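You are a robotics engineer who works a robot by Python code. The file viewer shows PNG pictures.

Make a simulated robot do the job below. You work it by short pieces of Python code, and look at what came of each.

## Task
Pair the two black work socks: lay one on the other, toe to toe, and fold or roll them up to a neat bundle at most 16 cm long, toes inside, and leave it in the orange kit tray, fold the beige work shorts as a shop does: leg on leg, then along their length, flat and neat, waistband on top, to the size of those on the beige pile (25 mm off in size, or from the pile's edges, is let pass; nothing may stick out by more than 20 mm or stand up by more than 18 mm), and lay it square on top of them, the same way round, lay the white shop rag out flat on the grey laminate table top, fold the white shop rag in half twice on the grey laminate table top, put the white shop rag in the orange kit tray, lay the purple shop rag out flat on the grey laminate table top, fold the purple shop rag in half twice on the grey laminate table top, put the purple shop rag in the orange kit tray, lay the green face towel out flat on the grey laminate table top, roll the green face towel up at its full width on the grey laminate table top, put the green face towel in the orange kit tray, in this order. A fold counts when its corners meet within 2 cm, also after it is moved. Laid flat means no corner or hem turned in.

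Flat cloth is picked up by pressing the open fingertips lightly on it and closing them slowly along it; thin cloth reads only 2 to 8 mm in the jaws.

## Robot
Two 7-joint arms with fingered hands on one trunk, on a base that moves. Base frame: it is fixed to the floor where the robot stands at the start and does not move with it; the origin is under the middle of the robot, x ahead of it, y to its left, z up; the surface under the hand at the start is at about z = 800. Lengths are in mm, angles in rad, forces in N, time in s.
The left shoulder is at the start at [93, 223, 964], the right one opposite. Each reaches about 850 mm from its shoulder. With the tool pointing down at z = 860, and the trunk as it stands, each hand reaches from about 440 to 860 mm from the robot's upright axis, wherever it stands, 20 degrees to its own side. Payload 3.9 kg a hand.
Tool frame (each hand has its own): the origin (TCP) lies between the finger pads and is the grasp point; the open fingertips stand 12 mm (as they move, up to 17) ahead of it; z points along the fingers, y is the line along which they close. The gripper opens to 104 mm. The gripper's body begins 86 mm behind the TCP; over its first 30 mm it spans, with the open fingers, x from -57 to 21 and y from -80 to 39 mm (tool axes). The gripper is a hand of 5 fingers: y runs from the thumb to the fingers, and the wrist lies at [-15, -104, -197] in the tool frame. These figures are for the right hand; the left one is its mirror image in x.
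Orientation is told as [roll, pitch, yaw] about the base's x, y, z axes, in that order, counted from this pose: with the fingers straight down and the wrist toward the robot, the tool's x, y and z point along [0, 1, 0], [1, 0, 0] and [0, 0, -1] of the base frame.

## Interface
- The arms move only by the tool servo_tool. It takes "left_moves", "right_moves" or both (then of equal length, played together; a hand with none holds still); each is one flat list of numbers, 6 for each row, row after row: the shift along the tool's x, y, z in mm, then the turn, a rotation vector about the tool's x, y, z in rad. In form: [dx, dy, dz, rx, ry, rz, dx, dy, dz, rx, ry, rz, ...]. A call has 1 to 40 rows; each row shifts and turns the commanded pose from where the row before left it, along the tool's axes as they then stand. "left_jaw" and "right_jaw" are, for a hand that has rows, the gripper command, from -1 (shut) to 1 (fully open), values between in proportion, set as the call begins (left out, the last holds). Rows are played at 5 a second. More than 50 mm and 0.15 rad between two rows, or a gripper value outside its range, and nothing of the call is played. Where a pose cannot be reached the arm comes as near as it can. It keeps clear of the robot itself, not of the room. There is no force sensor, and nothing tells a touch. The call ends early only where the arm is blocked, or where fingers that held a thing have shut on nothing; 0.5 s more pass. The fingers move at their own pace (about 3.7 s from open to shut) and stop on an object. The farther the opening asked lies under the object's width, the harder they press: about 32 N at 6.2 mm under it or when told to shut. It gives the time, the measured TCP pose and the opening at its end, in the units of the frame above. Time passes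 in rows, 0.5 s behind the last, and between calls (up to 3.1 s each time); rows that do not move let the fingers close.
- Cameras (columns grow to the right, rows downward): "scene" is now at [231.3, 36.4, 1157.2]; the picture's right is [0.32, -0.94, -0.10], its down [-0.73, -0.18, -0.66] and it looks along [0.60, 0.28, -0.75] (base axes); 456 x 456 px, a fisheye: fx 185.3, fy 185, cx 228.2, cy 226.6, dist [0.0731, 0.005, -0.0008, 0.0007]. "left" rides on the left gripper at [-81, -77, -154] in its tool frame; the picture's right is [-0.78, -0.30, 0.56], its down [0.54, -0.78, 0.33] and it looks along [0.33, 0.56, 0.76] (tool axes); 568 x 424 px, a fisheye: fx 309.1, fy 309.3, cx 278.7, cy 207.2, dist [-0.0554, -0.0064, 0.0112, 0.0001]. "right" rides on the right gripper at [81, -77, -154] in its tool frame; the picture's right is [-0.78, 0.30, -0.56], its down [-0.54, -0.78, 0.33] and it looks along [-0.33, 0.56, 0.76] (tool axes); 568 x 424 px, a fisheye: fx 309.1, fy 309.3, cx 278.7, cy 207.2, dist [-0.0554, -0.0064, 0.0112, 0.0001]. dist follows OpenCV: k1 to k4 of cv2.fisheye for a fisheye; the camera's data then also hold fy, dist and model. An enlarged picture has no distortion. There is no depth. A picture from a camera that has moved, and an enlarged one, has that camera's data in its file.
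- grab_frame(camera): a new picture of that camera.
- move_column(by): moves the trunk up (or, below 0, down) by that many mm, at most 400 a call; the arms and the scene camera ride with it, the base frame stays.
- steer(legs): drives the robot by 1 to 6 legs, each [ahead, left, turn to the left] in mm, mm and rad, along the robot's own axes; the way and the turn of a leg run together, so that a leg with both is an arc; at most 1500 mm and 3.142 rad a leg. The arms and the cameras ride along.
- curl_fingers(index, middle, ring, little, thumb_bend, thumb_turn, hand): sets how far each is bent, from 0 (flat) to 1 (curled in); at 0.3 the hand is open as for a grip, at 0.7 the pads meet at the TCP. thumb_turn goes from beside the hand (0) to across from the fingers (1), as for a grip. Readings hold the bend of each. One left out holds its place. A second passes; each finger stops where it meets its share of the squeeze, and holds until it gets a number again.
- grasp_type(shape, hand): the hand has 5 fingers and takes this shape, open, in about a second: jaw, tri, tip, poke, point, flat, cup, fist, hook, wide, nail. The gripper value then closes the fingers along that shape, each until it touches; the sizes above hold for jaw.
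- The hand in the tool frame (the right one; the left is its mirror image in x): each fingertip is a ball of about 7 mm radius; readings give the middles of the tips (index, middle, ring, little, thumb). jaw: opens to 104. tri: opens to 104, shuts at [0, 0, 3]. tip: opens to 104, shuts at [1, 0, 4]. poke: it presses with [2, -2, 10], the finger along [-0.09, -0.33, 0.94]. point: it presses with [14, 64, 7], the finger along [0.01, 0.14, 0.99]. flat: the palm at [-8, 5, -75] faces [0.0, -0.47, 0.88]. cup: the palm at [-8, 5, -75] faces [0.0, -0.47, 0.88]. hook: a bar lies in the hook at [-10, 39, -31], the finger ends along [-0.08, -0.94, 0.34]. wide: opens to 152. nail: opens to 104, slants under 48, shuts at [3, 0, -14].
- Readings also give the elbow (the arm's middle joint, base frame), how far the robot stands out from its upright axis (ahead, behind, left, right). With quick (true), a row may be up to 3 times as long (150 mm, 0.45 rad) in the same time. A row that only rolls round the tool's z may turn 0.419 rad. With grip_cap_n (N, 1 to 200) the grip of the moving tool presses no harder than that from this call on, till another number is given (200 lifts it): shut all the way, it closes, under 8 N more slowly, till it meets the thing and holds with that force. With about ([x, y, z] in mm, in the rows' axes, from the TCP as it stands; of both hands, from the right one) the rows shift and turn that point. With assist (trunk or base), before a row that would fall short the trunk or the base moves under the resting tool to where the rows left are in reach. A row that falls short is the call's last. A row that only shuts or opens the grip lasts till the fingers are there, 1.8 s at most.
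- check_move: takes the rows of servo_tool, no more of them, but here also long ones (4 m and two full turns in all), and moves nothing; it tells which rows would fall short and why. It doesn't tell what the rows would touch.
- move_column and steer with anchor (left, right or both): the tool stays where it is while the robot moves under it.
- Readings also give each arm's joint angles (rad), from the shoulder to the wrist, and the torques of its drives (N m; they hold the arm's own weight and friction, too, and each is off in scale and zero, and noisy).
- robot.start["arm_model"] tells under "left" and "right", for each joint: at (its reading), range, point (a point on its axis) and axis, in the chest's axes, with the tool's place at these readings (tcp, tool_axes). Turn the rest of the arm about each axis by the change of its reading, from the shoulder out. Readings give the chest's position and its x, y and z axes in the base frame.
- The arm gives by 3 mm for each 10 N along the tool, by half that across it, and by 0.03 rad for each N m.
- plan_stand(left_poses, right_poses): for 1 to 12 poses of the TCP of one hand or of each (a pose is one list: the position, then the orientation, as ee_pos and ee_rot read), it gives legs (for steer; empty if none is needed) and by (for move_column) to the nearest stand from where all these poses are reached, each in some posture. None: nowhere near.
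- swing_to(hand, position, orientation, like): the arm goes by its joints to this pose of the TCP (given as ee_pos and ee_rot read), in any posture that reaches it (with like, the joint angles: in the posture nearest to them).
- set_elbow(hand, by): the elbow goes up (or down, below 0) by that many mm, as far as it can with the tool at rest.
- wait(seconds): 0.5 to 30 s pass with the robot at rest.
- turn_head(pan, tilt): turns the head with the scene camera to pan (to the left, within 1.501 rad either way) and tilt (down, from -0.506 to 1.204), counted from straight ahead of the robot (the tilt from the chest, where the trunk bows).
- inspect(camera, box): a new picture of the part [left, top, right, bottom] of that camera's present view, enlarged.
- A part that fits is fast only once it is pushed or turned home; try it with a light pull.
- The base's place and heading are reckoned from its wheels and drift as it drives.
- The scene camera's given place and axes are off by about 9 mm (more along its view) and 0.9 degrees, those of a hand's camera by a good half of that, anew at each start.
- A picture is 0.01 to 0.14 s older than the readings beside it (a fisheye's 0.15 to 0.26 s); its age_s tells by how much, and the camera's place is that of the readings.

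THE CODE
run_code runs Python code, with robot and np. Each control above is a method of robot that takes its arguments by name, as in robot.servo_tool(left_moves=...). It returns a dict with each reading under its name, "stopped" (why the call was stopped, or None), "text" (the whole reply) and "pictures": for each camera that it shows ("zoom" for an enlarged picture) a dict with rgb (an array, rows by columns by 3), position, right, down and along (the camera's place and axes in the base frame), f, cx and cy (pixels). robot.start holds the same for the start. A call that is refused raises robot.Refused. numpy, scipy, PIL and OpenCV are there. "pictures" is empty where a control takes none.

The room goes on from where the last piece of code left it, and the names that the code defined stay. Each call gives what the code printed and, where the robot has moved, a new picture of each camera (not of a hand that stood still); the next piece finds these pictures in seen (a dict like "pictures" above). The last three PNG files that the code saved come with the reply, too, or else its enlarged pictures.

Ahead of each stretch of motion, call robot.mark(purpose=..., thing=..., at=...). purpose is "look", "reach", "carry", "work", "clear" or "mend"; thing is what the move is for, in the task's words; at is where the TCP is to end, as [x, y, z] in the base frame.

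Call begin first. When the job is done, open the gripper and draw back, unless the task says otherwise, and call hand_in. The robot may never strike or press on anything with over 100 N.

Request:
begin()

```text
The code runs in /workdir/runs/start0.
time: 0.0
left_ee_pos: [336.8, 375.8, 1056.4]
left_ee_rot: [-0.002, 0.002, 0.0]
left_finger_gap: 103.7
left_shape: jaw
left_bend: [0.3, 0.3, 0.3, 0.3, 0.3, 0.97]
left_fingertips: [[-6.3, 57.9, 3.3], [11.1, 58.8, 4.5], [27.6, 59.6, 0.1], [43.3, 56.8, -19.1], [-0.3, -58.2, 1.9]]
left_joint angles: [0.881, 1.866, 0.384, 2.047, 1.981, -1.705, 0.571]
left_joint torques: [2.67, 7.19, 3.54, -4.13, -0.52, 0.95, 0.0]
left_elbow: [52.0, 534.0, 1060.0]
right_ee_pos: [431.6, 69.6, 1149.2]
right_ee_rot: [0.0, 0.002, 0.0]
right_finger_gap: 103.7
right_shape: jaw
right_bend: [0.3, 0.3, 0.3, 0.3, 0.3, 0.97]
right_fingertips: [[5.7, 57.5, 3.4], [-10.4, 58.9, 3.8], [-27.8, 59.6, 0.1], [-42.5, 57.1, -19.0], [0.5, -59.4, 1.8]]
right_joint angles: [2.759, 0.058, -1.375, 1.297, -1.381, 1.833, -1.852]
right_joint torques: [10.09, 3.35, 1.74, -3.28, -0.57, -0.27, 0.23]
right_elbow: [296.0, -222.0, 1222.0]
trunk travel left (down, up): [-102.0, 290.0]
robot x, y, heading: [-2.6, 0.9, 0.004]
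stands out: [510.0, 450.0, 610.0, 290.0]
chest position: [55.9, 2.1, 974.8]
chest axes: [[0.9561, -0.0006, -0.2931], [0.0, 1.0, -0.0022], [0.2931, 0.0021, 0.9561]]
head pan, tilt: [0.344, 0.567]
at 0 s; pictures: scene, right, left
```

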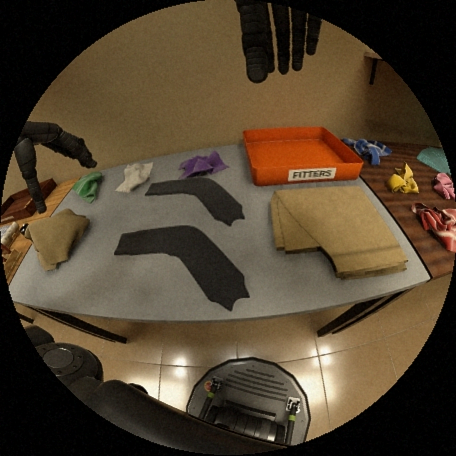

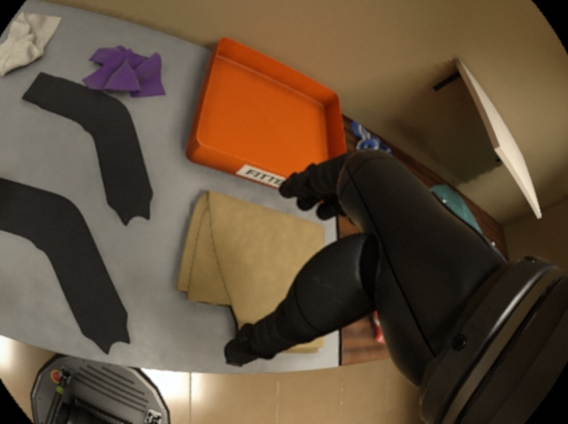

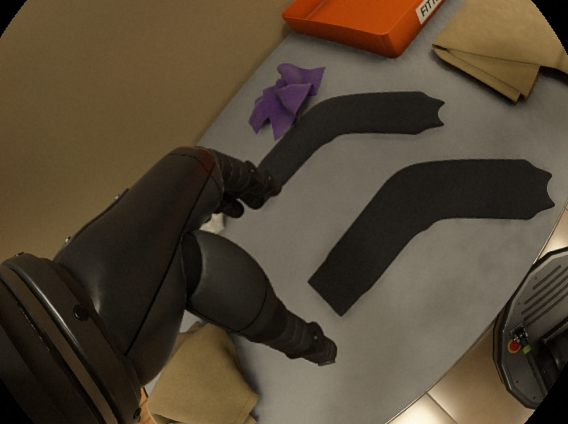

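```python
import time
s=robot.start
for k,v in s.items():
    if k not in('pictures','text'): print(k, v)
for k,p in s['pictures'].items():
    print(k,{a:(b if a!='rgb' else b.shape) for a,b in p.items()})
print([m for m in dir(robot) if not m.startswith('_')])
z1=robot.inspect(camera='scene',box=[0,140,170,310])
z2=robot.inspect(camera='scene',box=[100,140,280,320])
z3=robot.inspect(camera='scene',box=[230,110,440,320])
print({a:(b if a!='rgb' else b.shape) for a,b in z1['pictures']['zoom'].items()})
```

```text
stopped None
time 0.0
left_ee_pos [336.8, 375.8, 1056.4]
left_ee_rot [-0.002, 0.002, 0.0]
left_finger_gap 103.7
left_shape jaw
left_bend [0.3, 0.3, 0.3, 0.3, 0.3, 0.97]
left_fingertips [[-6.3, 57.9, 3.3], [11.1, 58.8, 4.5], [27.6, 59.6, 0.1], [43.3, 56.8, -19.1], [-0.3, -58.2, 1.9]]
left_joint angles [0.881, 1.866, 0.384, 2.047, 1.981, -1.705, 0.571]
left_joint torques [2.67, 7.19, 3.54, -4.13, -0.52, 0.95, 0.0]
left_elbow [52.0, 534.0, 1060.0]
right_ee_pos [431.6, 69.6, 1149.2]
right_ee_rot [0.0, 0.002, 0.0]
right_finger_gap 103.7
right_shape jaw
right_bend [0.3, 0.3, 0.3, 0.3, 0.3, 0.97]
right_fingertips [[5.7, 57.5, 3.4], [-10.4, 58.9, 3.8], [-27.8, 59.6, 0.1], [-42.5, 57.1, -19.0], [0.5, -59.4, 1.8]]
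right_joint angles [2.759, 0.058, -1.375, 1.297, -1.381, 1.833, -1.852]
right_joint torques [10.09, 3.35, 1.74, -3.28, -0.57, -0.27, 0.23]
right_elbow [296.0, -222.0, 1222.0]
trunk travel left (down, up) [-102.0, 290.0]
robot x, y, heading [-2.6, 0.9, 0.004]
stands out [510.0, 450.0, 610.0, 290.0]
chest position [55.9, 2.1, 974.8]
chest axes [[0.9561, -0.0006, -0.2931], [0.0, 1.0, -0.0022], [0.2931, 0.0021, 0.9561]]
head pan, tilt [0.344, 0.567]
arm_model {'left': {'at': [0.88122, 1.86628, 0.3838, 2.04727, 1.98182, -1.70606, 0.5702], 'range': [[-1.15192, 2.96706], [-0.40143, 2.56563], [-2.56563, 2.56563], [0.03491, 2.51327], [-2.86234, 2.86234], [-2.00713, 2.00713], [-3.00197, 3.00197]], 'point': [[38.6, 151.5, 0.7], [38.5, 221.0, 0.8], [16.4, 314.9, 19.2], [-29.1, 532.0, 80.9], [6.7, 496.0, 165.7], [85.0, 385.6, 320.5], [129.5, 385.7, 288.2]], 'axis': [[0.0006, -1.0, -0.0021], [0.6353, -0.0012, 0.7723], [0.2255, -0.9562, -0.1869], [0.9228, 0.2711, -0.2738], [-0.381, 0.5369, -0.7527], [-0.3163, -0.8407, -0.4396], [-0.8095, -0.0024, 0.5872]], 'slides': [False, False, False, False, False, False, False], 'tcp': [242.7, 371.2, 162.5], 'tool_axes': [[-0.0007, 1.0, 0.0031], [0.9561, -0.0002, 0.2931], [0.2931, 0.0032, -0.9561]]}, 'right': {'at': [2.75989, 0.0576, -1.37549, 1.29661, -1.38125, 1.83312, -1.85232], 'range': [[-1.15192, 2.96706], [-0.40143, 2.56563], [-2.56563, 2.56563], [0.03491, 2.51327], [-2.86234, 2.86234], [-2.00713, 2.00713], [-3.00197, 3.00197]], 'point': [[38.8, -155.6, 0.0], [38.8, -225.1, -0.1], [75.3, -230.9, 91.0], [157.1, -224.9, 306.0], [159.9, -141.7, 359.3], [149.0, 48.8, 435.9], [193.4, 49.0, 403.6]], 'axis': [[0.0006, -1.0, -0.0021], [0.9285, 0.0014, -0.3714], [0.3708, -0.0592, 0.9268], [-0.9149, -0.195, 0.3536], [-0.0534, 0.9264, 0.3727], [-0.5655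, 0.2796, -0.7759], [0.8087, 0.0034, -0.5882]], 'slides': [False, False, False, False, False, False, False], 'tcp': [306.4, 64.6, 277.8], 'tool_axes': [[-0.0017, 1.0, 0.0034], [0.9564, 0.0006, 0.2919], [0.2919, 0.0037, -0.9564]]}}
scene {'position': array([ 231.3,   36.4, 1157.2]), 'right': array([ 0.3227, -0.9415, -0.0969]), 'down': array([-0.7305, -0.1827, -0.658 ]), 'along': array([ 0.6018,  0.2832, -0.7468]), 'f': 185.3, 'cx': 228.2, 'cy': 226.6, 'fy': 185.0, 'dist': array([ 0.0731,  0.005 , -0.0008,  0.0007]), 'model': 'fisheye', 'age_s': 0.21, 'rgb': (456, 456, 3)}
right {'position': array([ 354.3,  150.7, 1303.6]), 'right': array([ 0.298 , -0.7763,  0.5555]), 'down': array([-0.7784, -0.5345, -0.3293]), 'along': array([ 0.5525, -0.3343, -0.7635]), 'f': 309.1, 'cx': 278.7, 'cy': 207.2, 'fy': 309.3, 'dist': array([-0.0554, -0.0064,  0.0112,  0.0001]), 'model': 'fisheye', 'age_s': 0.164, 'rgb': (424, 568, 3)}
left {'position': array([ 259.6,  296.3, 1211.1]), 'right': array([-0.2985, -0.7761, -0.5556]), 'down': array([-0.7771,  0.5355, -0.3305]), 'along': array([ 0.554 ,  0.3331, -0.763 ]), 'f': 309.1, 'cx': 278.7, 'cy': 207.2, 'fy': 309.3, 'dist': array([-0.0554, -0.0064,  0.0112,  0.0001]), 'model': 'fisheye', 'age_s': 0.242, 'rgb': (424, 568, 3)}
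['Refused', 'start']
{'position': array([ 231.3,   36.4, 1157.2]), 'right': array([ 0.3227, -0.9415, -0.0969]), 'down': array([-0.7305, -0.1827, -0.658 ]), 'along': array([ 0.6018,  0.2832, -0.7468]), 'f': 106.3, 'cx': 227.8, 'cy': 227.8, 'age_s': 0.21, 'rgb': (456, 456, 3)}
at 0 s; pictures: 002_zoom.png, 003_zoom.png, 004_zoom.png
```

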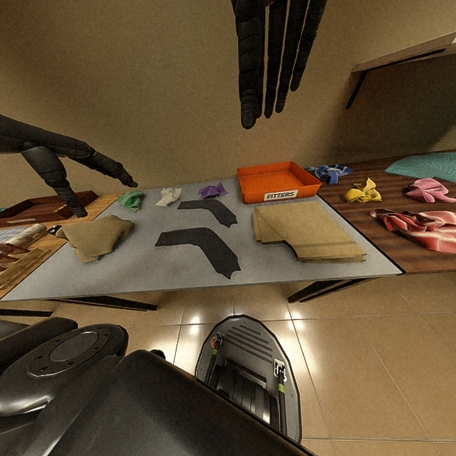

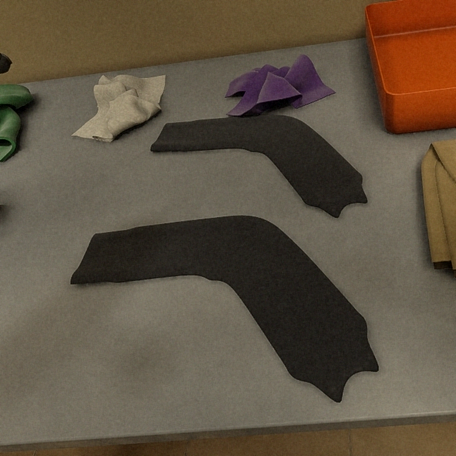

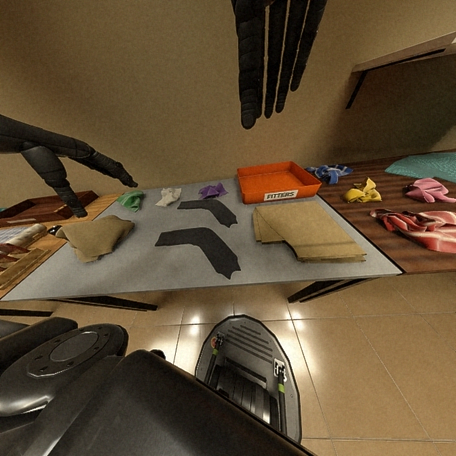

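```python
lib = r'''
import numpy as np, cv2
from PIL import Image, ImageDraw
from scipy.spatial.transform import Rotation as Rot
def proj(p, P):
    P=np.asarray(P,float); d=P-np.asarray(p['position'])
    x=d@np.asarray(p['right']); y=d@np.asarray(p['down']); z=d@np.asarray(p['along'])
    f=p['f']; fy=p.get('fy',f)
    if p.get('model')=='fisheye':
        r=np.hypot(x,y)+1e-9; th=np.arctan2(r,z); k=p['dist']
        td=th*(1+k[0]*th**2+k[1]*th**4+k[2]*th**6+k[3]*th**8)
        return np.stack([p['cx']+f*td*x/r, p['cy']+fy*td*y/r],-1)
    z=np.where(z>1e-6,z,1e-6)
    return np.stack([p['cx']+f*x/z, p['cy']+fy*y/z],-1)
def ray(p,uv):
    f=p['f']; fy=p.get('fy',f)
    a=(uv[0]-p['cx'])/f; b=(uv[1]-p['cy'])/fy
    if p.get('model')=='fisheye':
        td=np.hypot(a,b)+1e-12; k=p['dist']; th=td
        for _ in range(20):
            th=th-(th*(1+k[0]*th**2+k[1]*th**4+k[2]*th**6+k[3]*th**8)-td)/(1+3*k[0]*th**2+5*k[1]*th**4+7*k[2]*th**6+9*k[3]*th**8)
        v=np.array([np.sin(th)*a/td,np.sin(th)*b/td,np.cos(th)])
    else: v=np.array([a,b,1.])
    d=v[0]*np.asarray(p['right'])+v[1]*np.asarray(p['down'])+v[2]*np.asarray(p['along'])
    return d/np.linalg.norm(d)
def onz(p,uv,z=800):
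    d=ray(p,uv); o=np.asarray(p['position']); return o+d*(z-o[2])/d[2]
def tri(obs):
    A=np.zeros((3,3)); b=np.zeros(3)
    for p,uv in obs:
        d=ray(p,uv); M=np.eye(3)-np.outer(d,d); A+=M; b+=M@np.asarray(p['position'])
    X=np.linalg.solve(A,b)
    return X,[float(np.linalg.norm(np.cross(X-np.asarray(p['position']),ray(p,uv)))) for p,uv in obs]
def ortho(p,xr,yr,z=800,s=1.0):
    # picture: up = +x, left = +y ; s px per mm
    H=int((xr[1]-xr[0])*s); W=int((yr[1]-yr[0])*s)
    X=xr[1]-(np.arange(H)+.5)/s; Y=yr[1]-(np.arange(W)+.5)/s
    P=np.stack(list(np.meshgrid(X,Y,indexing='ij'))+[np.full((H,W),float(z))],-1)
    uv=proj(p,P).astype(np.float32)
    return cv2.remap(np.ascontiguousarray(p['rgb']).astype(np.uint8),uv[...,0],uv[...,1],cv2.INTER_CUBIC)
def grid(im,xr,yr,s,step=50,gam=0.75,pts=None):
    im=(255*(im/255.)**gam).astype(np.uint8)
    I=Image.fromarray(im).convert('RGB'); D=ImageDraw.Draw(I,'RGBA')
    for x in range(int(np.ceil(xr[0]/step))*step,int(xr[1])+1,step):
        v=(xr[1]-x)*s; D.line([(0,v),(I.width,v)],fill=(0,255,255,55)); D.text((1,v-10),str(x),fill=(255,255,0,255))
    for y in range(int(np.ceil(yr[0]/step))*step,int(yr[1])+1,step):
        u=(yr[1]-y)*s; D.line([(u,0),(u,I.height)],fill=(0,255,255,55)); D.text((u+1,1),str(y),fill=(255,255,0,255))
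    for q in (pts or []):
        u=(yr[1]-q[1])*s; v=(xr[1]-q[0])*s; D.ellipse([u-3,v-3,u+3,v+3],outline=(255,0,0,255))
    return I
def top(p,xr,yr,z=800,s=1.0,name='top.png',step=50,gam=0.75,pts=None):
    grid(ortho(p,xr,yr,z,s),xr,yr,s,step,gam,pts).save(name)
'''
open('lib.py','w').write(lib); exec(lib)
P0=robot.start['pictures']
for k in P0: top(P0[k],(250,900),(-300,900),800,0.9,f'top_{k}.png')
```

```text
at 0 s; pictures: top_scene.png, top_right.png, top_left.png
```

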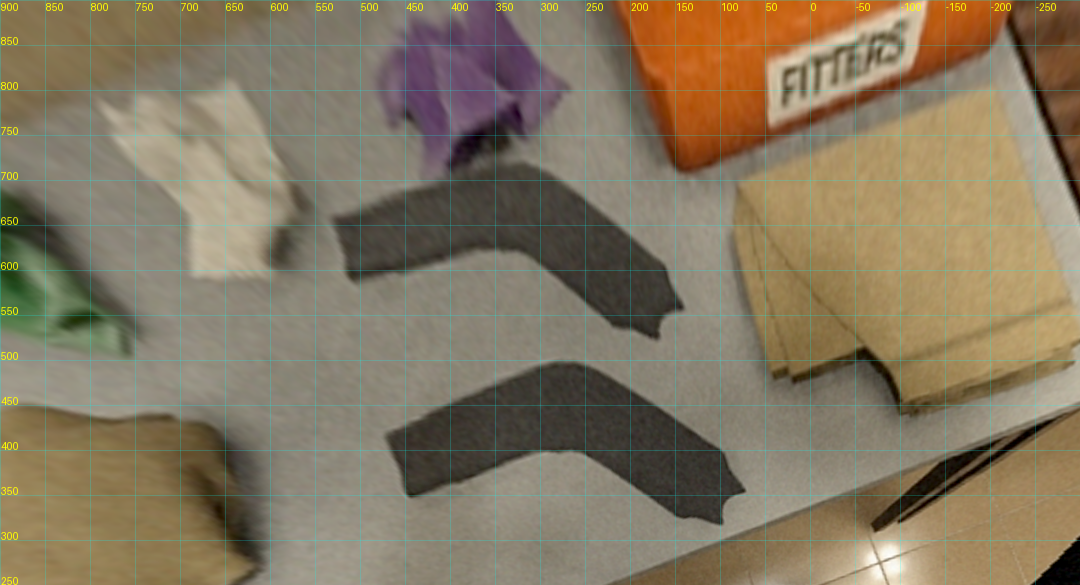

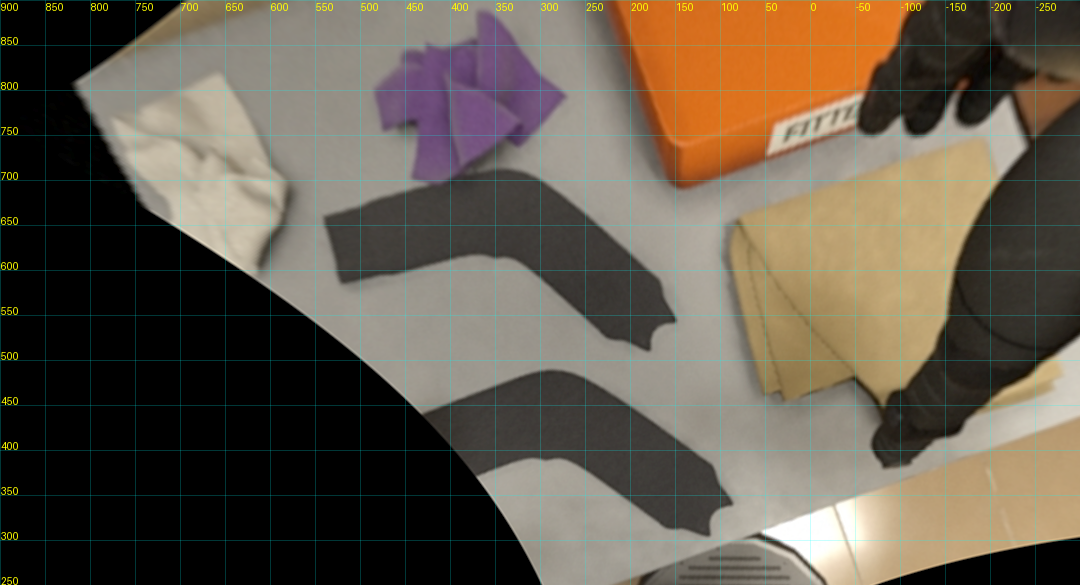

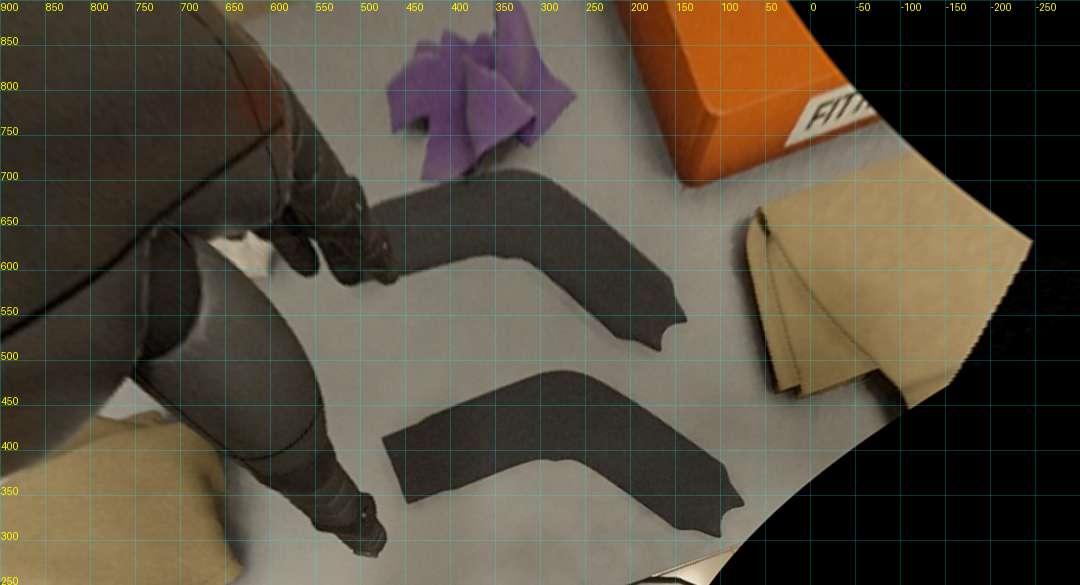

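```python
lib2 = r'''
TH=np.radians(20.0)
def T2B(P):
    P=np.asarray(P,float); c,s=np.cos(TH),np.sin(TH); Q=P.copy()
    Q[...,0]=c*P[...,0]-s*P[...,1]; Q[...,1]=s*P[...,0]+c*P[...,1]; return Q
def B2T(P):
    P=np.asarray(P,float); c,s=np.cos(TH),np.sin(TH); Q=P.copy()
    Q[...,0]=c*P[...,0]+s*P[...,1]; Q[...,1]=-s*P[...,0]+c*P[...,1]; return Q
def tp(p):
    q=dict(p)
    for k in('position','right','down','along'): q[k]=B2T(p[k])
    return q
def ttop(p,xr,yr,z=800,s=1.0,name='top.png',step=50,gam=0.75,pts=None):
    top(tp(p),xr,yr,z,s,name,step,gam,pts)
'''
open('lib2.py','w').write(lib2); exec(lib2)
ttop(P0['scene'],(200,1200),(-700,1000),800,0.7,'t_scene.png',100)
Image.fromarray(P0['left']['rgb']).resize((1136,848),Image.BICUBIC).save('l.png')
Image.fromarray(P0['right']['rgb']).resize((1136,848),Image.BICUBIC).save('r.png')
```

```text
at 0 s; pictures: t_scene.png, l.png, r.png
```

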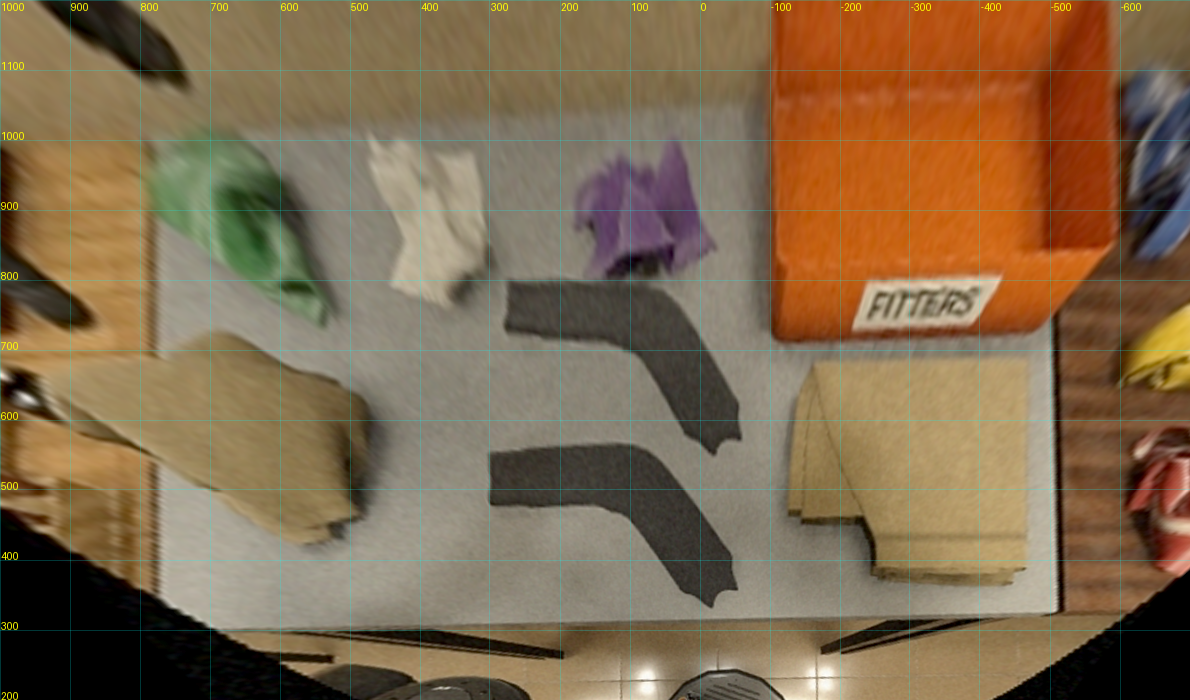

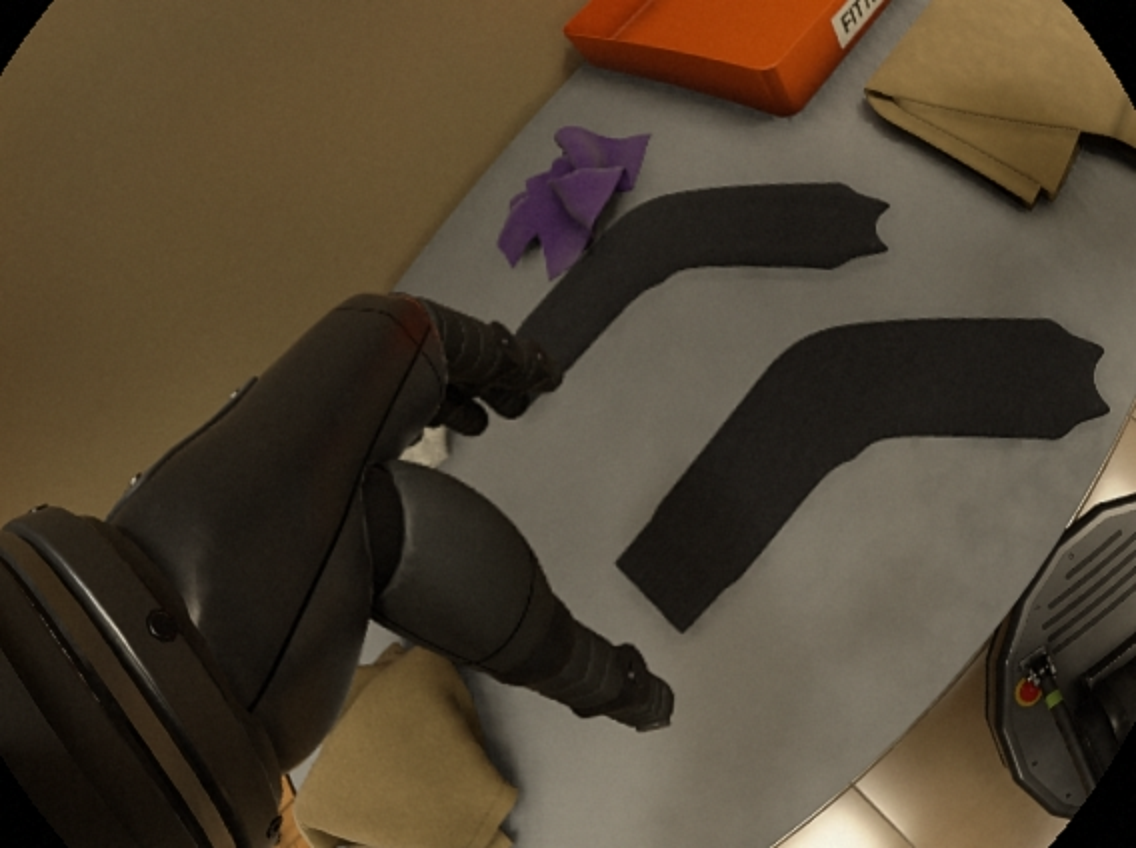

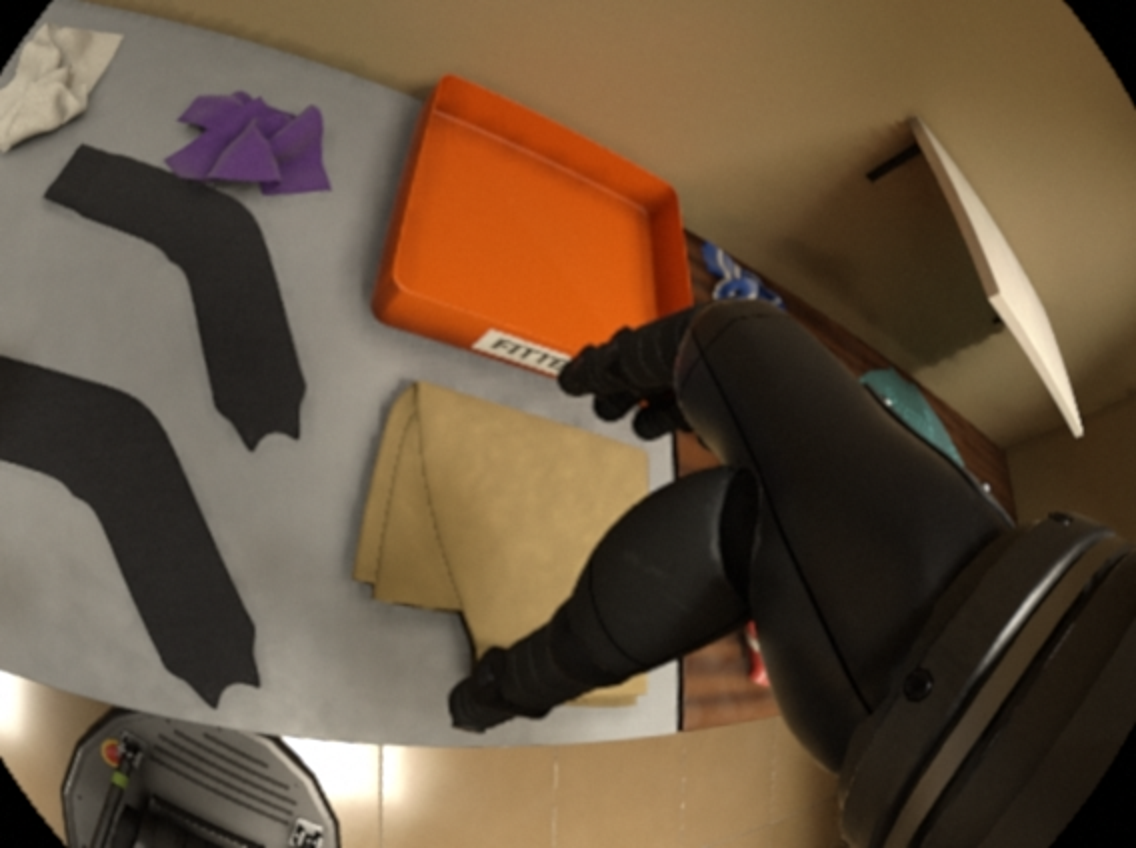

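```python
a=robot.inspect(camera='scene',box=[260,160,410,310])
b=robot.inspect(camera='scene',box=[20,180,120,280])
c=robot.inspect(camera='right',box=[160,170,360,370])
```

```text
at 0 s; pictures: 005_zoom.png, 006_zoom.png, 007_zoom.png
```

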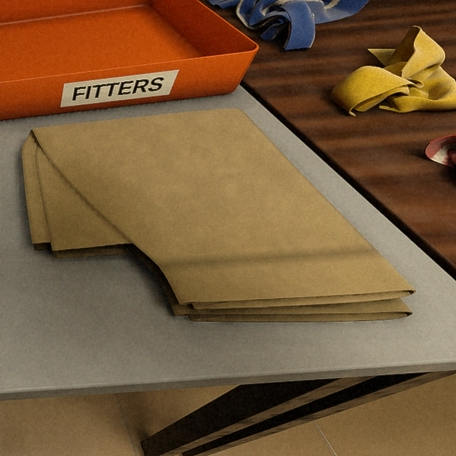

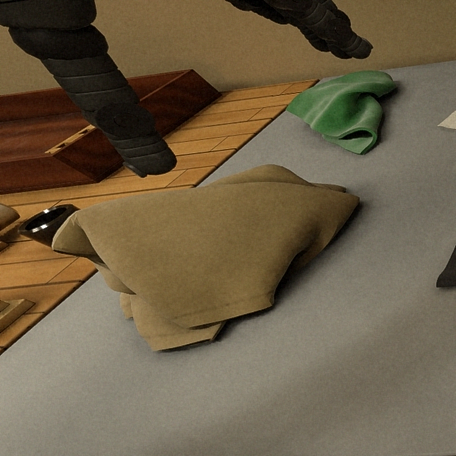

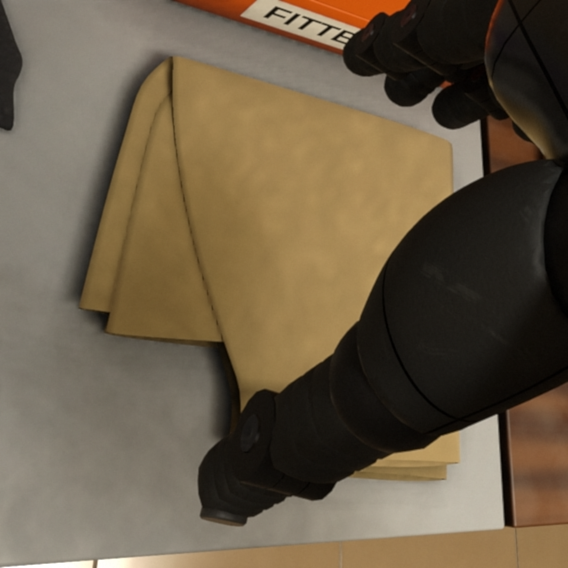

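```python
lib3 = r'''
from scipy.optimize import least_squares
R0=np.array([[0,1,0],[1,0,0],[0,0,-1.]]).T   # columns: tool x,y,z in base
def rpy2R(r): return Rot.from_euler('xyz',r).as_matrix()@R0
def R2rpy(R): return Rot.from_matrix(R@R0.T).as_euler('xyz')
AM=robot.start['arm_model']
def rodr(a,t):
    K=np.array([[0,-a[2],a[1]],[a[2],0,-a[0]],[-a[1],a[0],0]]); return np.eye(3)+np.sin(t)*K+(1-np.cos(t))*K@K
_M={h:dict(at=np.array(AM[h]['at']),pt=np.array(AM[h]['point']),ax=np.array([np.array(a)/np.linalg.norm(a) for a in AM[h]['axis']]),rg=np.array(AM[h]['range']),tcp=np.array(AM[h]['tcp']),R=np.array(AM[h]['tool_axes']).T) for h in('left','right')}
def fk(h,q,full=False):
    m=_M[h]; R=np.eye(3); t=np.zeros(3); pts=[]; axs=[]
    for i in range(7):
        pts.append(R@m['pt'][i]+t); axs.append(R@m['ax'][i])
        Ri=rodr(m['ax'][i],q[i]-m['at'][i]); t=t+R@(m['pt'][i]-Ri@m['pt'][i]); R=R@Ri
    if full: return R@m['tcp']+t,R@m['R'],np.array(pts),np.array(axs)
    return R@m['tcp']+t,R@m['R']
def ik(h,p,R,chest,q0,it=80,center=0.05):
    cp,cR=chest; p=cR.T@(np.asarray(p,float)-cp); R=cR.T@R; rg=_M[h]['rg']; q=np.array(q0,float)
    mid=rg.mean(1); half=(rg[:,1]-rg[:,0])/2
    for k in range(it):
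        P,Q,pts,axs=fk(h,q,True)
        e=np.r_[(p-P)/300,Rot.from_matrix(R@Q.T).as_rotvec()]
        J=np.vstack([np.cross(axs,P-pts).T/300,axs.T])
        Ji=J.T@np.linalg.inv(J@J.T+1e-3*np.eye(6))
        u=(q-mid)/half
        dq=Ji@e+(center if k<it-10 else 0)*(np.eye(7)-np.linalg.pinv(J)@J)@(-u**3*4)
        n=np.abs(dq).max()
        if n>0.3: dq*=0.3/n
        q=np.clip(q+dq,rg[:,0]+0.02,rg[:,1]-0.02)
    P,Q,pts,axs=fk(h,q,True)
    return q,np.linalg.norm(p-P),np.linalg.norm(Rot.from_matrix(R@Q.T).as_rotvec()),cR@pts[3]+cp
def chest_of(r): return np.array(r['chest position']),np.array(r['chest axes']).T
'''
open('lib3.py','w').write(lib3); exec(lib3)
np.set_printoptions(precision=2,suppress=True,linewidth=160)
ch=chest_of(s)
for h in('left','right'):
    P,Q=fk(h,s[h+'_joint angles']); print(ch[1]@P+ch[0],R2rpy(ch[1]@Q))
    P,Q,pts,axs=fk(h,np.zeros(7),True); print(pts,axs,P,Q,sep='\n')
for dz,pit in((0,0.297),(150,0.2)):
    c=(np.array([56 if dz==0 else 35,0,975+dz]),Rot.from_euler('y',pit).as_matrix())
    print('dz',dz)
    for yaw in(0,-0.8,-1.57):
        for x in(350,450,600,750,850):
            q,e1,e2,el=ik('left',[x,150,812],rpy2R([0,0,yaw]),c,s['left_joint angles'])
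            print(yaw,x,q,round(e1,1),round(e2,2),el.round())
```

```text
[ 335.9   373.5  1058.38] [ 0. -0.  0.]
[[  38.6   151.5     0.7 ]
 [  38.49  221.      0.86]
 [  38.66  221.2   -97.34]
 [  58.88  221.69 -326.69]
 [  39.01  221.82 -423.51]
 [  39.29  222.24 -629.14]
 [  39.35  222.31 -684.12]]
[[ 0. -1. -0.]
 [ 1.  0.  0.]
 [-0. -0.  1.]
 [ 0. -1. -0.]
 [-0. -0.  1.]
 [ 0. -1. -0.]
 [-0. -0.  1.]]
[   4.29  207.65 -849.59]
[[-0.   0.8 -0.6]
 [ 1.   0.   0. ]
 [ 0.  -0.6 -0.8]]
[ 430.29   67.09 1150.25] [0. 0. 0.]
[[  38.8  -155.6     0.  ]
 [  38.9  -225.1    -0.17]
 [  38.97 -224.86  -98.48]
 [  59.24 -224.36 -327.7 ]
 [  39.3  -224.22 -424.52]
 [  39.63 -223.75 -630.13]
 [  39.68 -223.64 -685.04]]
[[ 0. -1. -0.]
 [-1. -0. -0.]
 [ 0.  0. -1.]
 [ 0. -1. -0.]
 [ 0.  0. -1.]
 [ 0. -1. -0.]
 [ 0.  0. -1.]]
[   4.56 -208.31 -850.48]
[[-0.   0.8 -0.6]
 [ 1.   0.   0. ]
 [ 0.  -0.6 -0.8]]
dz 0
0 350 [-0.3   2.34  0.89  2.49  1.25 -1.19  1.93] 106.1 0.26 [ 237.  444. 1157.]
0 450 [-0.48  2.4   0.88  2.41  1.19 -1.1   1.72] 0.0 0.0 [ 277.  432. 1136.]
0 600 [-0.68  2.52  0.93  1.86  1.3  -0.95  1.35] 0.0 0.0 [ 329.  397. 1110.]
0 750 [-1.03  2.55  1.26  1.16  1.39 -0.99  0.85] 98.8 0.17 [ 368.  389. 1027.]
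0 850 [-1.13  2.55  1.34  0.68  1.5  -0.97  0.55] 261.4 0.38 [ 373.  389. 1001.]
-0.8 350 [-0.16  2.04  0.6   2.49  1.44 -0.7   0.7 ] 63.1 0.14 [ 178.  507. 1101.]
-0.8 450 [-0.42  2.19  0.74  2.29  1.58 -0.61  0.47] 0.0 0.0 [ 237.  479. 1107.]
-0.8 600 [-0.77  2.39  1.    1.7   1.92 -0.68 -0.01] 0.0 0.0 [ 318.  433. 1076.]
-0.8 750 [-1.12  2.55  1.36  0.87  2.05 -0.96 -0.47] 101.0 0.16 [ 372.  389. 1005.]
-0.8 850 [-1.13  2.55  1.45  0.25  2.17 -1.11 -0.78] 317.4 0.48 [ 373.  388. 1003.]
-1.57 350 [ 1.44  1.14 -0.9   2.36  1.89 -1.29 -0.39] 0.0 0.0 [236. 512. 913.]
-1.57 450 [-0.7   2.18  1.    1.99  2.32 -0.89 -0.87] 0.0 0.0 [ 269.  479. 1065.]
-1.57 600 [-1.    2.48  1.24  1.31  2.4  -1.15 -1.13] 0.0 0.0 [ 354.  408. 1033.]
-1.57 750 [-1.13  2.55  1.47  0.29  2.34 -1.54 -1.46] 246.1 0.42 [ 373.  388. 1003.]
-1.57 850 [-1.13  2.55  1.49  0.05  2.36 -1.54 -1.54] 344.4 0.61 [ 373.  388. 1004.]
dz 150
0 350 [ 0.72  0.84 -1.07  2.49  0.26 -1.77  1.28] 34.3 0.1 [198. 453. 922.]
0 450 [-1.06  2.49  0.77  2.28  0.61 -1.1   1.99] 0.0 0.0 [ 332.  409. 1188.]
0 600 [-1.13  2.55  0.91  1.73  0.9  -0.84  1.57] 22.0 0.04 [ 348.  392. 1173.]
0 750 [-1.13  2.55  0.95  1.09  1.35 -0.64  1.04] 185.5 0.3 [ 348.  391. 1174.]
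0 850 [-1.13  2.55  0.95  0.68  1.72 -0.59  0.66] 331.7 0.49 [ 348.  391. 1174.]
-0.8 350 [ 0.65  1.1  -0.84  2.49  0.8  -1.11  0.42] 0.0 0.0 [155. 506. 978.]
-0.8 450 [ 0.94  0.97 -0.97  2.16  0.99 -1.07  0.25] 0.0 0.0 [215. 483. 980.]
-0.8 600 [-1.13  2.51  0.84  1.55  1.85 -0.35 -0.05] 2.8 0.0 [ 342.  402. 1171.]
-0.8 750 [-1.13  2.55  0.97  0.82  2.52 -0.63 -0.76] 206.5 0.32 [ 348.  391. 1174.]
-0.8 850 [-1.13  2.55  1.19  0.31  2.55 -0.85 -0.96] 397.9 0.59 [ 348.  389. 1178.]
-1.57 350 [ 0.85  1.06 -0.91  2.23  1.51 -1.13 -0.63] 0.0 0.0 [188. 499. 988.]
-1.57 450 [ 1.05  0.88 -0.97  1.86  1.6  -1.22 -0.8 ] 0.0 0.0 [247. 463. 980.]
-1.57 600 [-1.13  2.55  0.9   1.16  2.71 -0.89 -1.5 ] 75.1 0.13 [ 348.  392. 1173.]
-1.57 750 [-1.13  2.55  1.09  0.61  2.71 -1.19 -1.62] 242.9 0.39 [ 348.  390. 1176.]
-1.57 850 [-1.13  2.55  1.43  0.41  2.45 -1.22 -1.61] 353.6 0.62 [ 348.  388. 1183.]
at 0 s; pictures: none, as the robot has not moved
```

```python
lib4 = r'''
def ik(h,p,R,chest,q0,w=0.01,stay=0.0):
    cp,cR=chest; pl=cR.T@(np.asarray(p,float)-cp); Rl=cR.T@R; rg=_M[h]['rg']; q0=np.clip(np.array(q0,float),rg[:,0]+0.031,rg[:,1]-0.031)
    mid=rg.mean(1); half=(rg[:,1]-rg[:,0])/2
    def f(q):
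        P,Q=fk(h,q); u=(q-mid)/half
        return np.r_[(pl-P)/300,Rot.from_matrix(Rl@Q.T).as_rotvec(),w*u**3,stay*(q-q0)]
    def jac(q):
        P,Q,pts,axs=fk(h,q,True); u=(q-mid)/half
        return np.vstack([-np.cross(axs,P-pts).T/300,-axs.T,np.diag(w*3*u**2/half),stay*np.eye(7)])
    q=least_squares(f,q0,jac=jac,bounds=(rg[:,0]+0.03,rg[:,1]-0.03),max_nfev=60).x
    P,Q,pts,axs=fk(h,q,True)
    return q,np.linalg.norm(pl-P),np.linalg.norm(Rot.from_matrix(Rl@Q.T).as_rotvec()),cR@pts[3]+cp
'''
open('lib4.py','w').write(lib4); exec(lib4)
for dz,pit in((0,0.297),(150,0.2)):
    c=(np.array([56 if dz==0 else 35,0,975+dz]),Rot.from_euler('y',pit).as_matrix())
    print('dz',dz)
    for yaw in(0.8,0,-0.8,-1.57,-2.2):
        for x in(350,450,600,750,850):
            q,e1,e2,el=ik('left',[x,150,812],rpy2R([0,0,yaw]),c,s['left_joint angles'])
            print(yaw,x,q,round(e1,1),round(e2,2),el.round())
```

```text
dz 0
0.8 350 [-0.95  2.54  1.52  2.48  1.57 -1.98  2.61] 20.4 0.05 [ 360.  391. 1053.]
0.8 450 [-1.05  2.54  1.5   2.26  1.32 -1.98  2.36] 2.0 0.01 [ 367.  391. 1028.]
0.8 600 [-1.12  2.54  1.52  1.8   1.1  -1.76  1.92] 22.9 0.06 [ 371.  391. 1007.]
0.8 750 [-1.12  2.54  1.46  1.47  1.04 -1.42  1.68] 79.8 0.19 [ 371.  391. 1006.]
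0.8 850 [-1.12  2.54  1.42  1.32  1.03 -1.21  1.6 ] 133.1 0.3 [ 371.  391. 1005.]
0 350 [-0.53  2.41  1.12  2.48  1.42 -1.29  1.73] 47.9 0.12 [ 287.  426. 1132.]
0 450 [-0.59  2.34  1.01  2.41  1.18 -1.2   1.68] 0.1 0.0 [ 285.  445. 1108.]
0 600 [-0.79  2.47  1.08  1.86  1.25 -1.05  1.31] 0.0 0.0 [ 334.  411. 1082.]
0 750 [-1.12  2.54  1.44  1.36  1.21 -1.02  0.89] 36.8 0.08 [ 371.  391. 1005.]
0 850 [-1.12  2.54  1.38  1.22  1.27 -0.82  0.79] 98.7 0.19 [ 371.  391. 1004.]
-0.8 350 [-0.33  2.06  0.77  2.48  1.63 -0.75  0.51] 27.1 0.07 [ 202.  504. 1090.]
-0.8 450 [-0.49  2.15  0.83  2.29  1.56 -0.67  0.47] 0.0 0.0 [ 239.  486. 1092.]
-0.8 600 [-0.8   2.38  1.03  1.7   1.89 -0.7   0.  ] 0.0 0.0 [ 318.  435. 1071.]
-0.8 750 [-1.12  2.54  1.41  1.15  1.91 -0.86 -0.34] 35.2 0.08 [ 371.  391. 1005.]
-0.8 850 [ 1.9   0.08 -1.25  0.13  1.71 -1.08 -0.83] 43.2 0.1 [421. 227. 983.]
-1.57 350 [ 1.59  1.18 -1.08  2.36  1.92 -1.21 -0.42] 0.0 0.0 [232. 517. 936.]
-1.57 450 [ 1.66  0.99 -1.16  1.99  1.92 -1.29 -0.6 ] 0.0 0.0 [285. 486. 932.]
-1.57 600 [ 1.75  0.66 -1.21  1.31  1.92 -1.43 -0.93] 0.0 0.0 [362. 407. 939.]
-1.57 750 [ 1.9   0.1  -0.96  0.13  1.61 -1.59 -1.51] 27.6 0.07 [420. 238. 987.]
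-1.57 850 [ 1.89  0.1  -0.98  0.13  1.62 -1.42 -1.54] 91.8 0.23 [420. 236. 984.]
-2.2 350 [ 1.73  1.   -1.26  2.16  2.18 -1.44 -1.03] 0.0 0.0 [284. 487. 946.]
-2.2 450 [ 1.81  0.83 -1.35  1.76  2.18 -1.54 -1.23] 0.0 0.0 [328. 450. 955.]
-2.2 600 [ 1.88  0.45 -1.43  0.92  2.15 -1.77 -1.62] 0.0 0.0 [397. 344. 973.]
-2.2 750 [ 1.93  0.07 -1.43  0.13  2.   -1.82 -2.03] 66.6 0.16 [420. 225. 989.]
-2.2 850 [ 1.93  0.07 -1.37  0.13  1.93 -1.66 -2.06] 130.5 0.32 [420. 225. 989.]
dz 150
0.8 350 [ 1.81  0.44 -2.09  2.42  1.02 -1.83  2.85] 0.1 0.0 [ 377.  344. 1121.]
0.8 450 [ 1.78  0.53 -1.97  2.13  0.95 -1.74  2.47] 0.0 0.0 [ 365.  370. 1114.]
0.8 600 [ 1.66  0.44 -1.76  1.56  0.88 -1.59  2.  ] 0.0 0.0 [ 375.  344. 1082.]
0.8 750 [ 1.53  0.03 -1.34  0.53  0.62 -1.33  1.4 ] 0.0 0.0 [ 393.  211. 1045.]
0.8 850 [ 1.57 -0.13 -1.18  0.13  0.51 -1.03  1.25] 60.0 0.12 [ 391.  162. 1062.]
0 350 [ 1.25  0.86 -1.58  2.48  0.43 -1.62  1.59] 26.2 0.04 [ 271.  457. 1005.]
0 450 [ 1.33  0.87 -1.5   2.28  0.54 -1.45  1.45] 0.0 0.0 [ 277.  460. 1023.]
0 600 [-1.12  2.54  0.89  1.77  0.89 -0.81  1.57] 14.1 0.02 [ 345.  395. 1175.]
0 750 [ 1.43  0.3  -1.19  0.89  0.79 -1.02  0.63] 0.0 0.0 [ 375.  302. 1019.]
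0 850 [ 1.56 -0.03 -1.07  0.13  0.91 -0.72  0.22] 39.8 0.07 [ 395.  194. 1061.]
-0.8 350 [ 0.78  1.14 -0.99  2.48  0.79 -1.05  0.47] 0.8 0.0 [165. 512. 997.]
-0.8 450 [ 1.06  1.01 -1.13  2.16  1.   -1.    0.3 ] 0.0 0.0 [ 223.  489. 1003.]
-0.8 600 [ 1.22  0.71 -1.09  1.55  1.22 -1.01 -0.09] 0.0 0.0 [300. 422. 992.]
-0.8 750 [ 1.47  0.18 -0.92  0.42  1.36 -1.03 -0.78] 0.1 0.0 [ 387.  265. 1035.]
-0.8 850 [ 1.55  0.04 -0.53  0.13  1.04 -0.89 -0.96] 65.2 0.14 [ 396.  225. 1063.]
-1.57 350 [ 1.    1.11 -1.1   2.23  1.54 -1.04 -0.63] 0.0 0.0 [ 196.  506. 1013.]
-1.57 450 [ 1.16  0.92 -1.13  1.86  1.66 -1.13 -0.81] 0.0 0.0 [ 253.  471. 1004.]
-1.57 600 [ 1.35  0.56 -1.13  1.13  1.75 -1.31 -1.16] 0.0 0.0 [ 339.  379. 1009.]
-1.57 750 [ 1.57  0.1  -0.96  0.13  1.61 -1.36 -1.65] 45.3 0.11 [ 397.  236. 1066.]
-1.57 850 [ 1.59  0.09 -1.05  0.13  1.69 -1.21 -1.66] 111.1 0.26 [ 397.  233. 1070.]
-2.2 350 [ 1.27  0.95 -1.33  2.03  1.85 -1.3  -1.25] 0.0 0.0 [ 256.  477. 1025.]
-2.2 450 [ 1.39  0.77 -1.36  1.62  1.94 -1.41 -1.44] 0.0 0.0 [ 305.  435. 1030.]
-2.2 600 [ 1.52  0.31 -1.34  0.64  1.92 -1.67 -1.88] 0.0 0.0 [ 382.  302. 1044.]
-2.2 750 [ 1.62  0.07 -1.45  0.13  1.97 -1.59 -2.15] 82.0 0.2 [ 398.  224. 1073.]
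-2.2 850 [ 1.64  0.07 -1.49  0.13  2.   -1.45 -2.17] 146.3 0.36 [ 399.  223. 1078.]
at 0 s; pictures: none, as the robot has not moved
```

```python
LOG=[]
def show(r,hands=('left','right')):
    global S
    S=r
    print('t',r['time'],'stopped',r['stopped'],'base',r['robot x, y, heading'],'chest',r['chest position'])
    for h in hands:
        print(h,'T',B2T(r[h+'_ee_pos']).round(1),'rpy',np.round(np.array(r[h+'_ee_rot'])-[0,0,TH],3),'gap',r[h+'_finger_gap'],'q',np.round(r[h+'_joint angles'],2),'el',B2T(r[h+'_elbow']).round())
robot.mark(purpose='reach',thing='black work socks',at=list(T2B([700,270,950])))
r=robot.move_column(by=150); show(r); print(r['chest axes'],r['trunk travel left (down, up)'],r['stands out'])
r=robot.steer(legs=[[-20,126,0.345]]); show(r)
r=robot.turn_head(pan=0.0,tilt=0.75); show(r); print(r['text'])
```

```text
t 2.5 stopped None base [-2.6, 0.9, 0.004] chest [-8.9, 2.5, 1137.2]
left T [ 445.1  238.1 1205.8] rpy [-0.   -0.   -0.35] gap 103.7 q [ 0.47  1.98  0.3   2.    1.95 -1.43  0.52] el [ 173.  491. 1269.]
right T [ 429.8  -82.2 1298.5] rpy [ 0.    0.   -0.35] gap 103.7 q [ 2.4   0.03 -1.37  1.2  -1.53  1.8  -1.96] el [ 177. -292. 1364.]
[[0.9975, -0.0002, -0.0712], [0.0, 1.0, -0.0022], [0.0712, 0.0022, 0.9975]] [-252.0, 140.0] [510.0, 390.0, 600.0, 280.0]
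t 4.7 stopped None base [-40.9, 122.0, 0.348] chest [-52.0, 121.5, 1137.3]
left T [ 339.   503.7 1207. ] rpy [ 0.   -0.   -0.01] gap 103.7 q [ 0.47  1.99  0.3   2.    1.95 -1.43  0.52] el [  -2.  650. 1270.]
right T [ 433.2  197.  1299.8] rpy [ 0.  0. -0.] gap 103.7 q [ 2.4   0.04 -1.37  1.2  -1.53  1.8  -1.96] el [ 267.  -86. 1364.]
t 5.9 stopped None base [-40.9, 121.9, 0.348] chest [-52.1, 121.7, 1137.3]
left T [ 339.1  504.4 1206.8] rpy [-0.   -0.   -0.01] gap 103.7 q [ 0.47  1.99  0.3   2.    1.95 -1.44  0.52] el [  -2.  650. 1269.]
right T [ 433.2  197.9 1299.6] rpy [ 0.  0. -0.] gap 103.7 q [ 2.4   0.03 -1.37  1.2  -1.53  1.8  -1.96] el [ 267.  -85. 1364.]
time: 5.9
left_ee_pos: [146.1, 590.0, 1206.8]
left_ee_rot: [-0.002, -0.002, 0.344]
left_finger_gap: 103.7
left_shape: jaw
left_bend: [0.3, 0.3, 0.3, 0.3, 0.3, 0.97]
left_fingertips: [[-6.3, 57.9, 3.3], [11.1, 58.8, 4.5], [27.6, 59.6, 0.1], [43.3, 56.8, -19.1], [-0.3, -58.2, 1.9]]
left_joint angles: [0.471, 1.986, 0.3, 1.998, 1.951, -1.435, 0.515]
left_joint torques: [3.69, 7.58, 4.53, -4.2, -0.49, 1.02, 0.03]
left_elbow: [-224.0, 610.0, 1269.0]
right_ee_pos: [339.4, 334.1, 1299.6]
right_ee_rot: [0.002, 0.002, 0.347]
right_finger_gap: 103.7
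right_shape: jaw
right_bend: [0.3, 0.3, 0.3, 0.3, 0.3, 0.97]
right_fingertips: [[5.7, 57.5, 3.4], [-10.4, 58.9, 3.8], [-27.8, 59.6, 0.1], [-42.5, 57.1, -19.0], [0.5, -59.4, 1.8]]
right_joint angles: [2.403, 0.031, -1.372, 1.201, -1.532, 1.798, -1.955]
right_joint torques: [12.01, 3.32, 2.37, -2.34, -0.52, -0.43, 0.26]
right_elbow: [280.0, 11.0, 1364.0]
trunk travel left (down, up): [-252.0, 139.0]
robot x, y, heading: [-40.9, 121.9, 0.348]
stands out: [510.0, 390.0, 600.0, 280.0]
chest position: [-52.1, 121.7, 1137.3]
chest axes: [[0.9387, 0.3374, -0.0707], [-0.3384, 0.941, -0.0022], [0.0658, 0.0259, 0.9975]]
head pan, tilt: [0.0, 0.75]
at 6 s; pictures: scene, right, left
```

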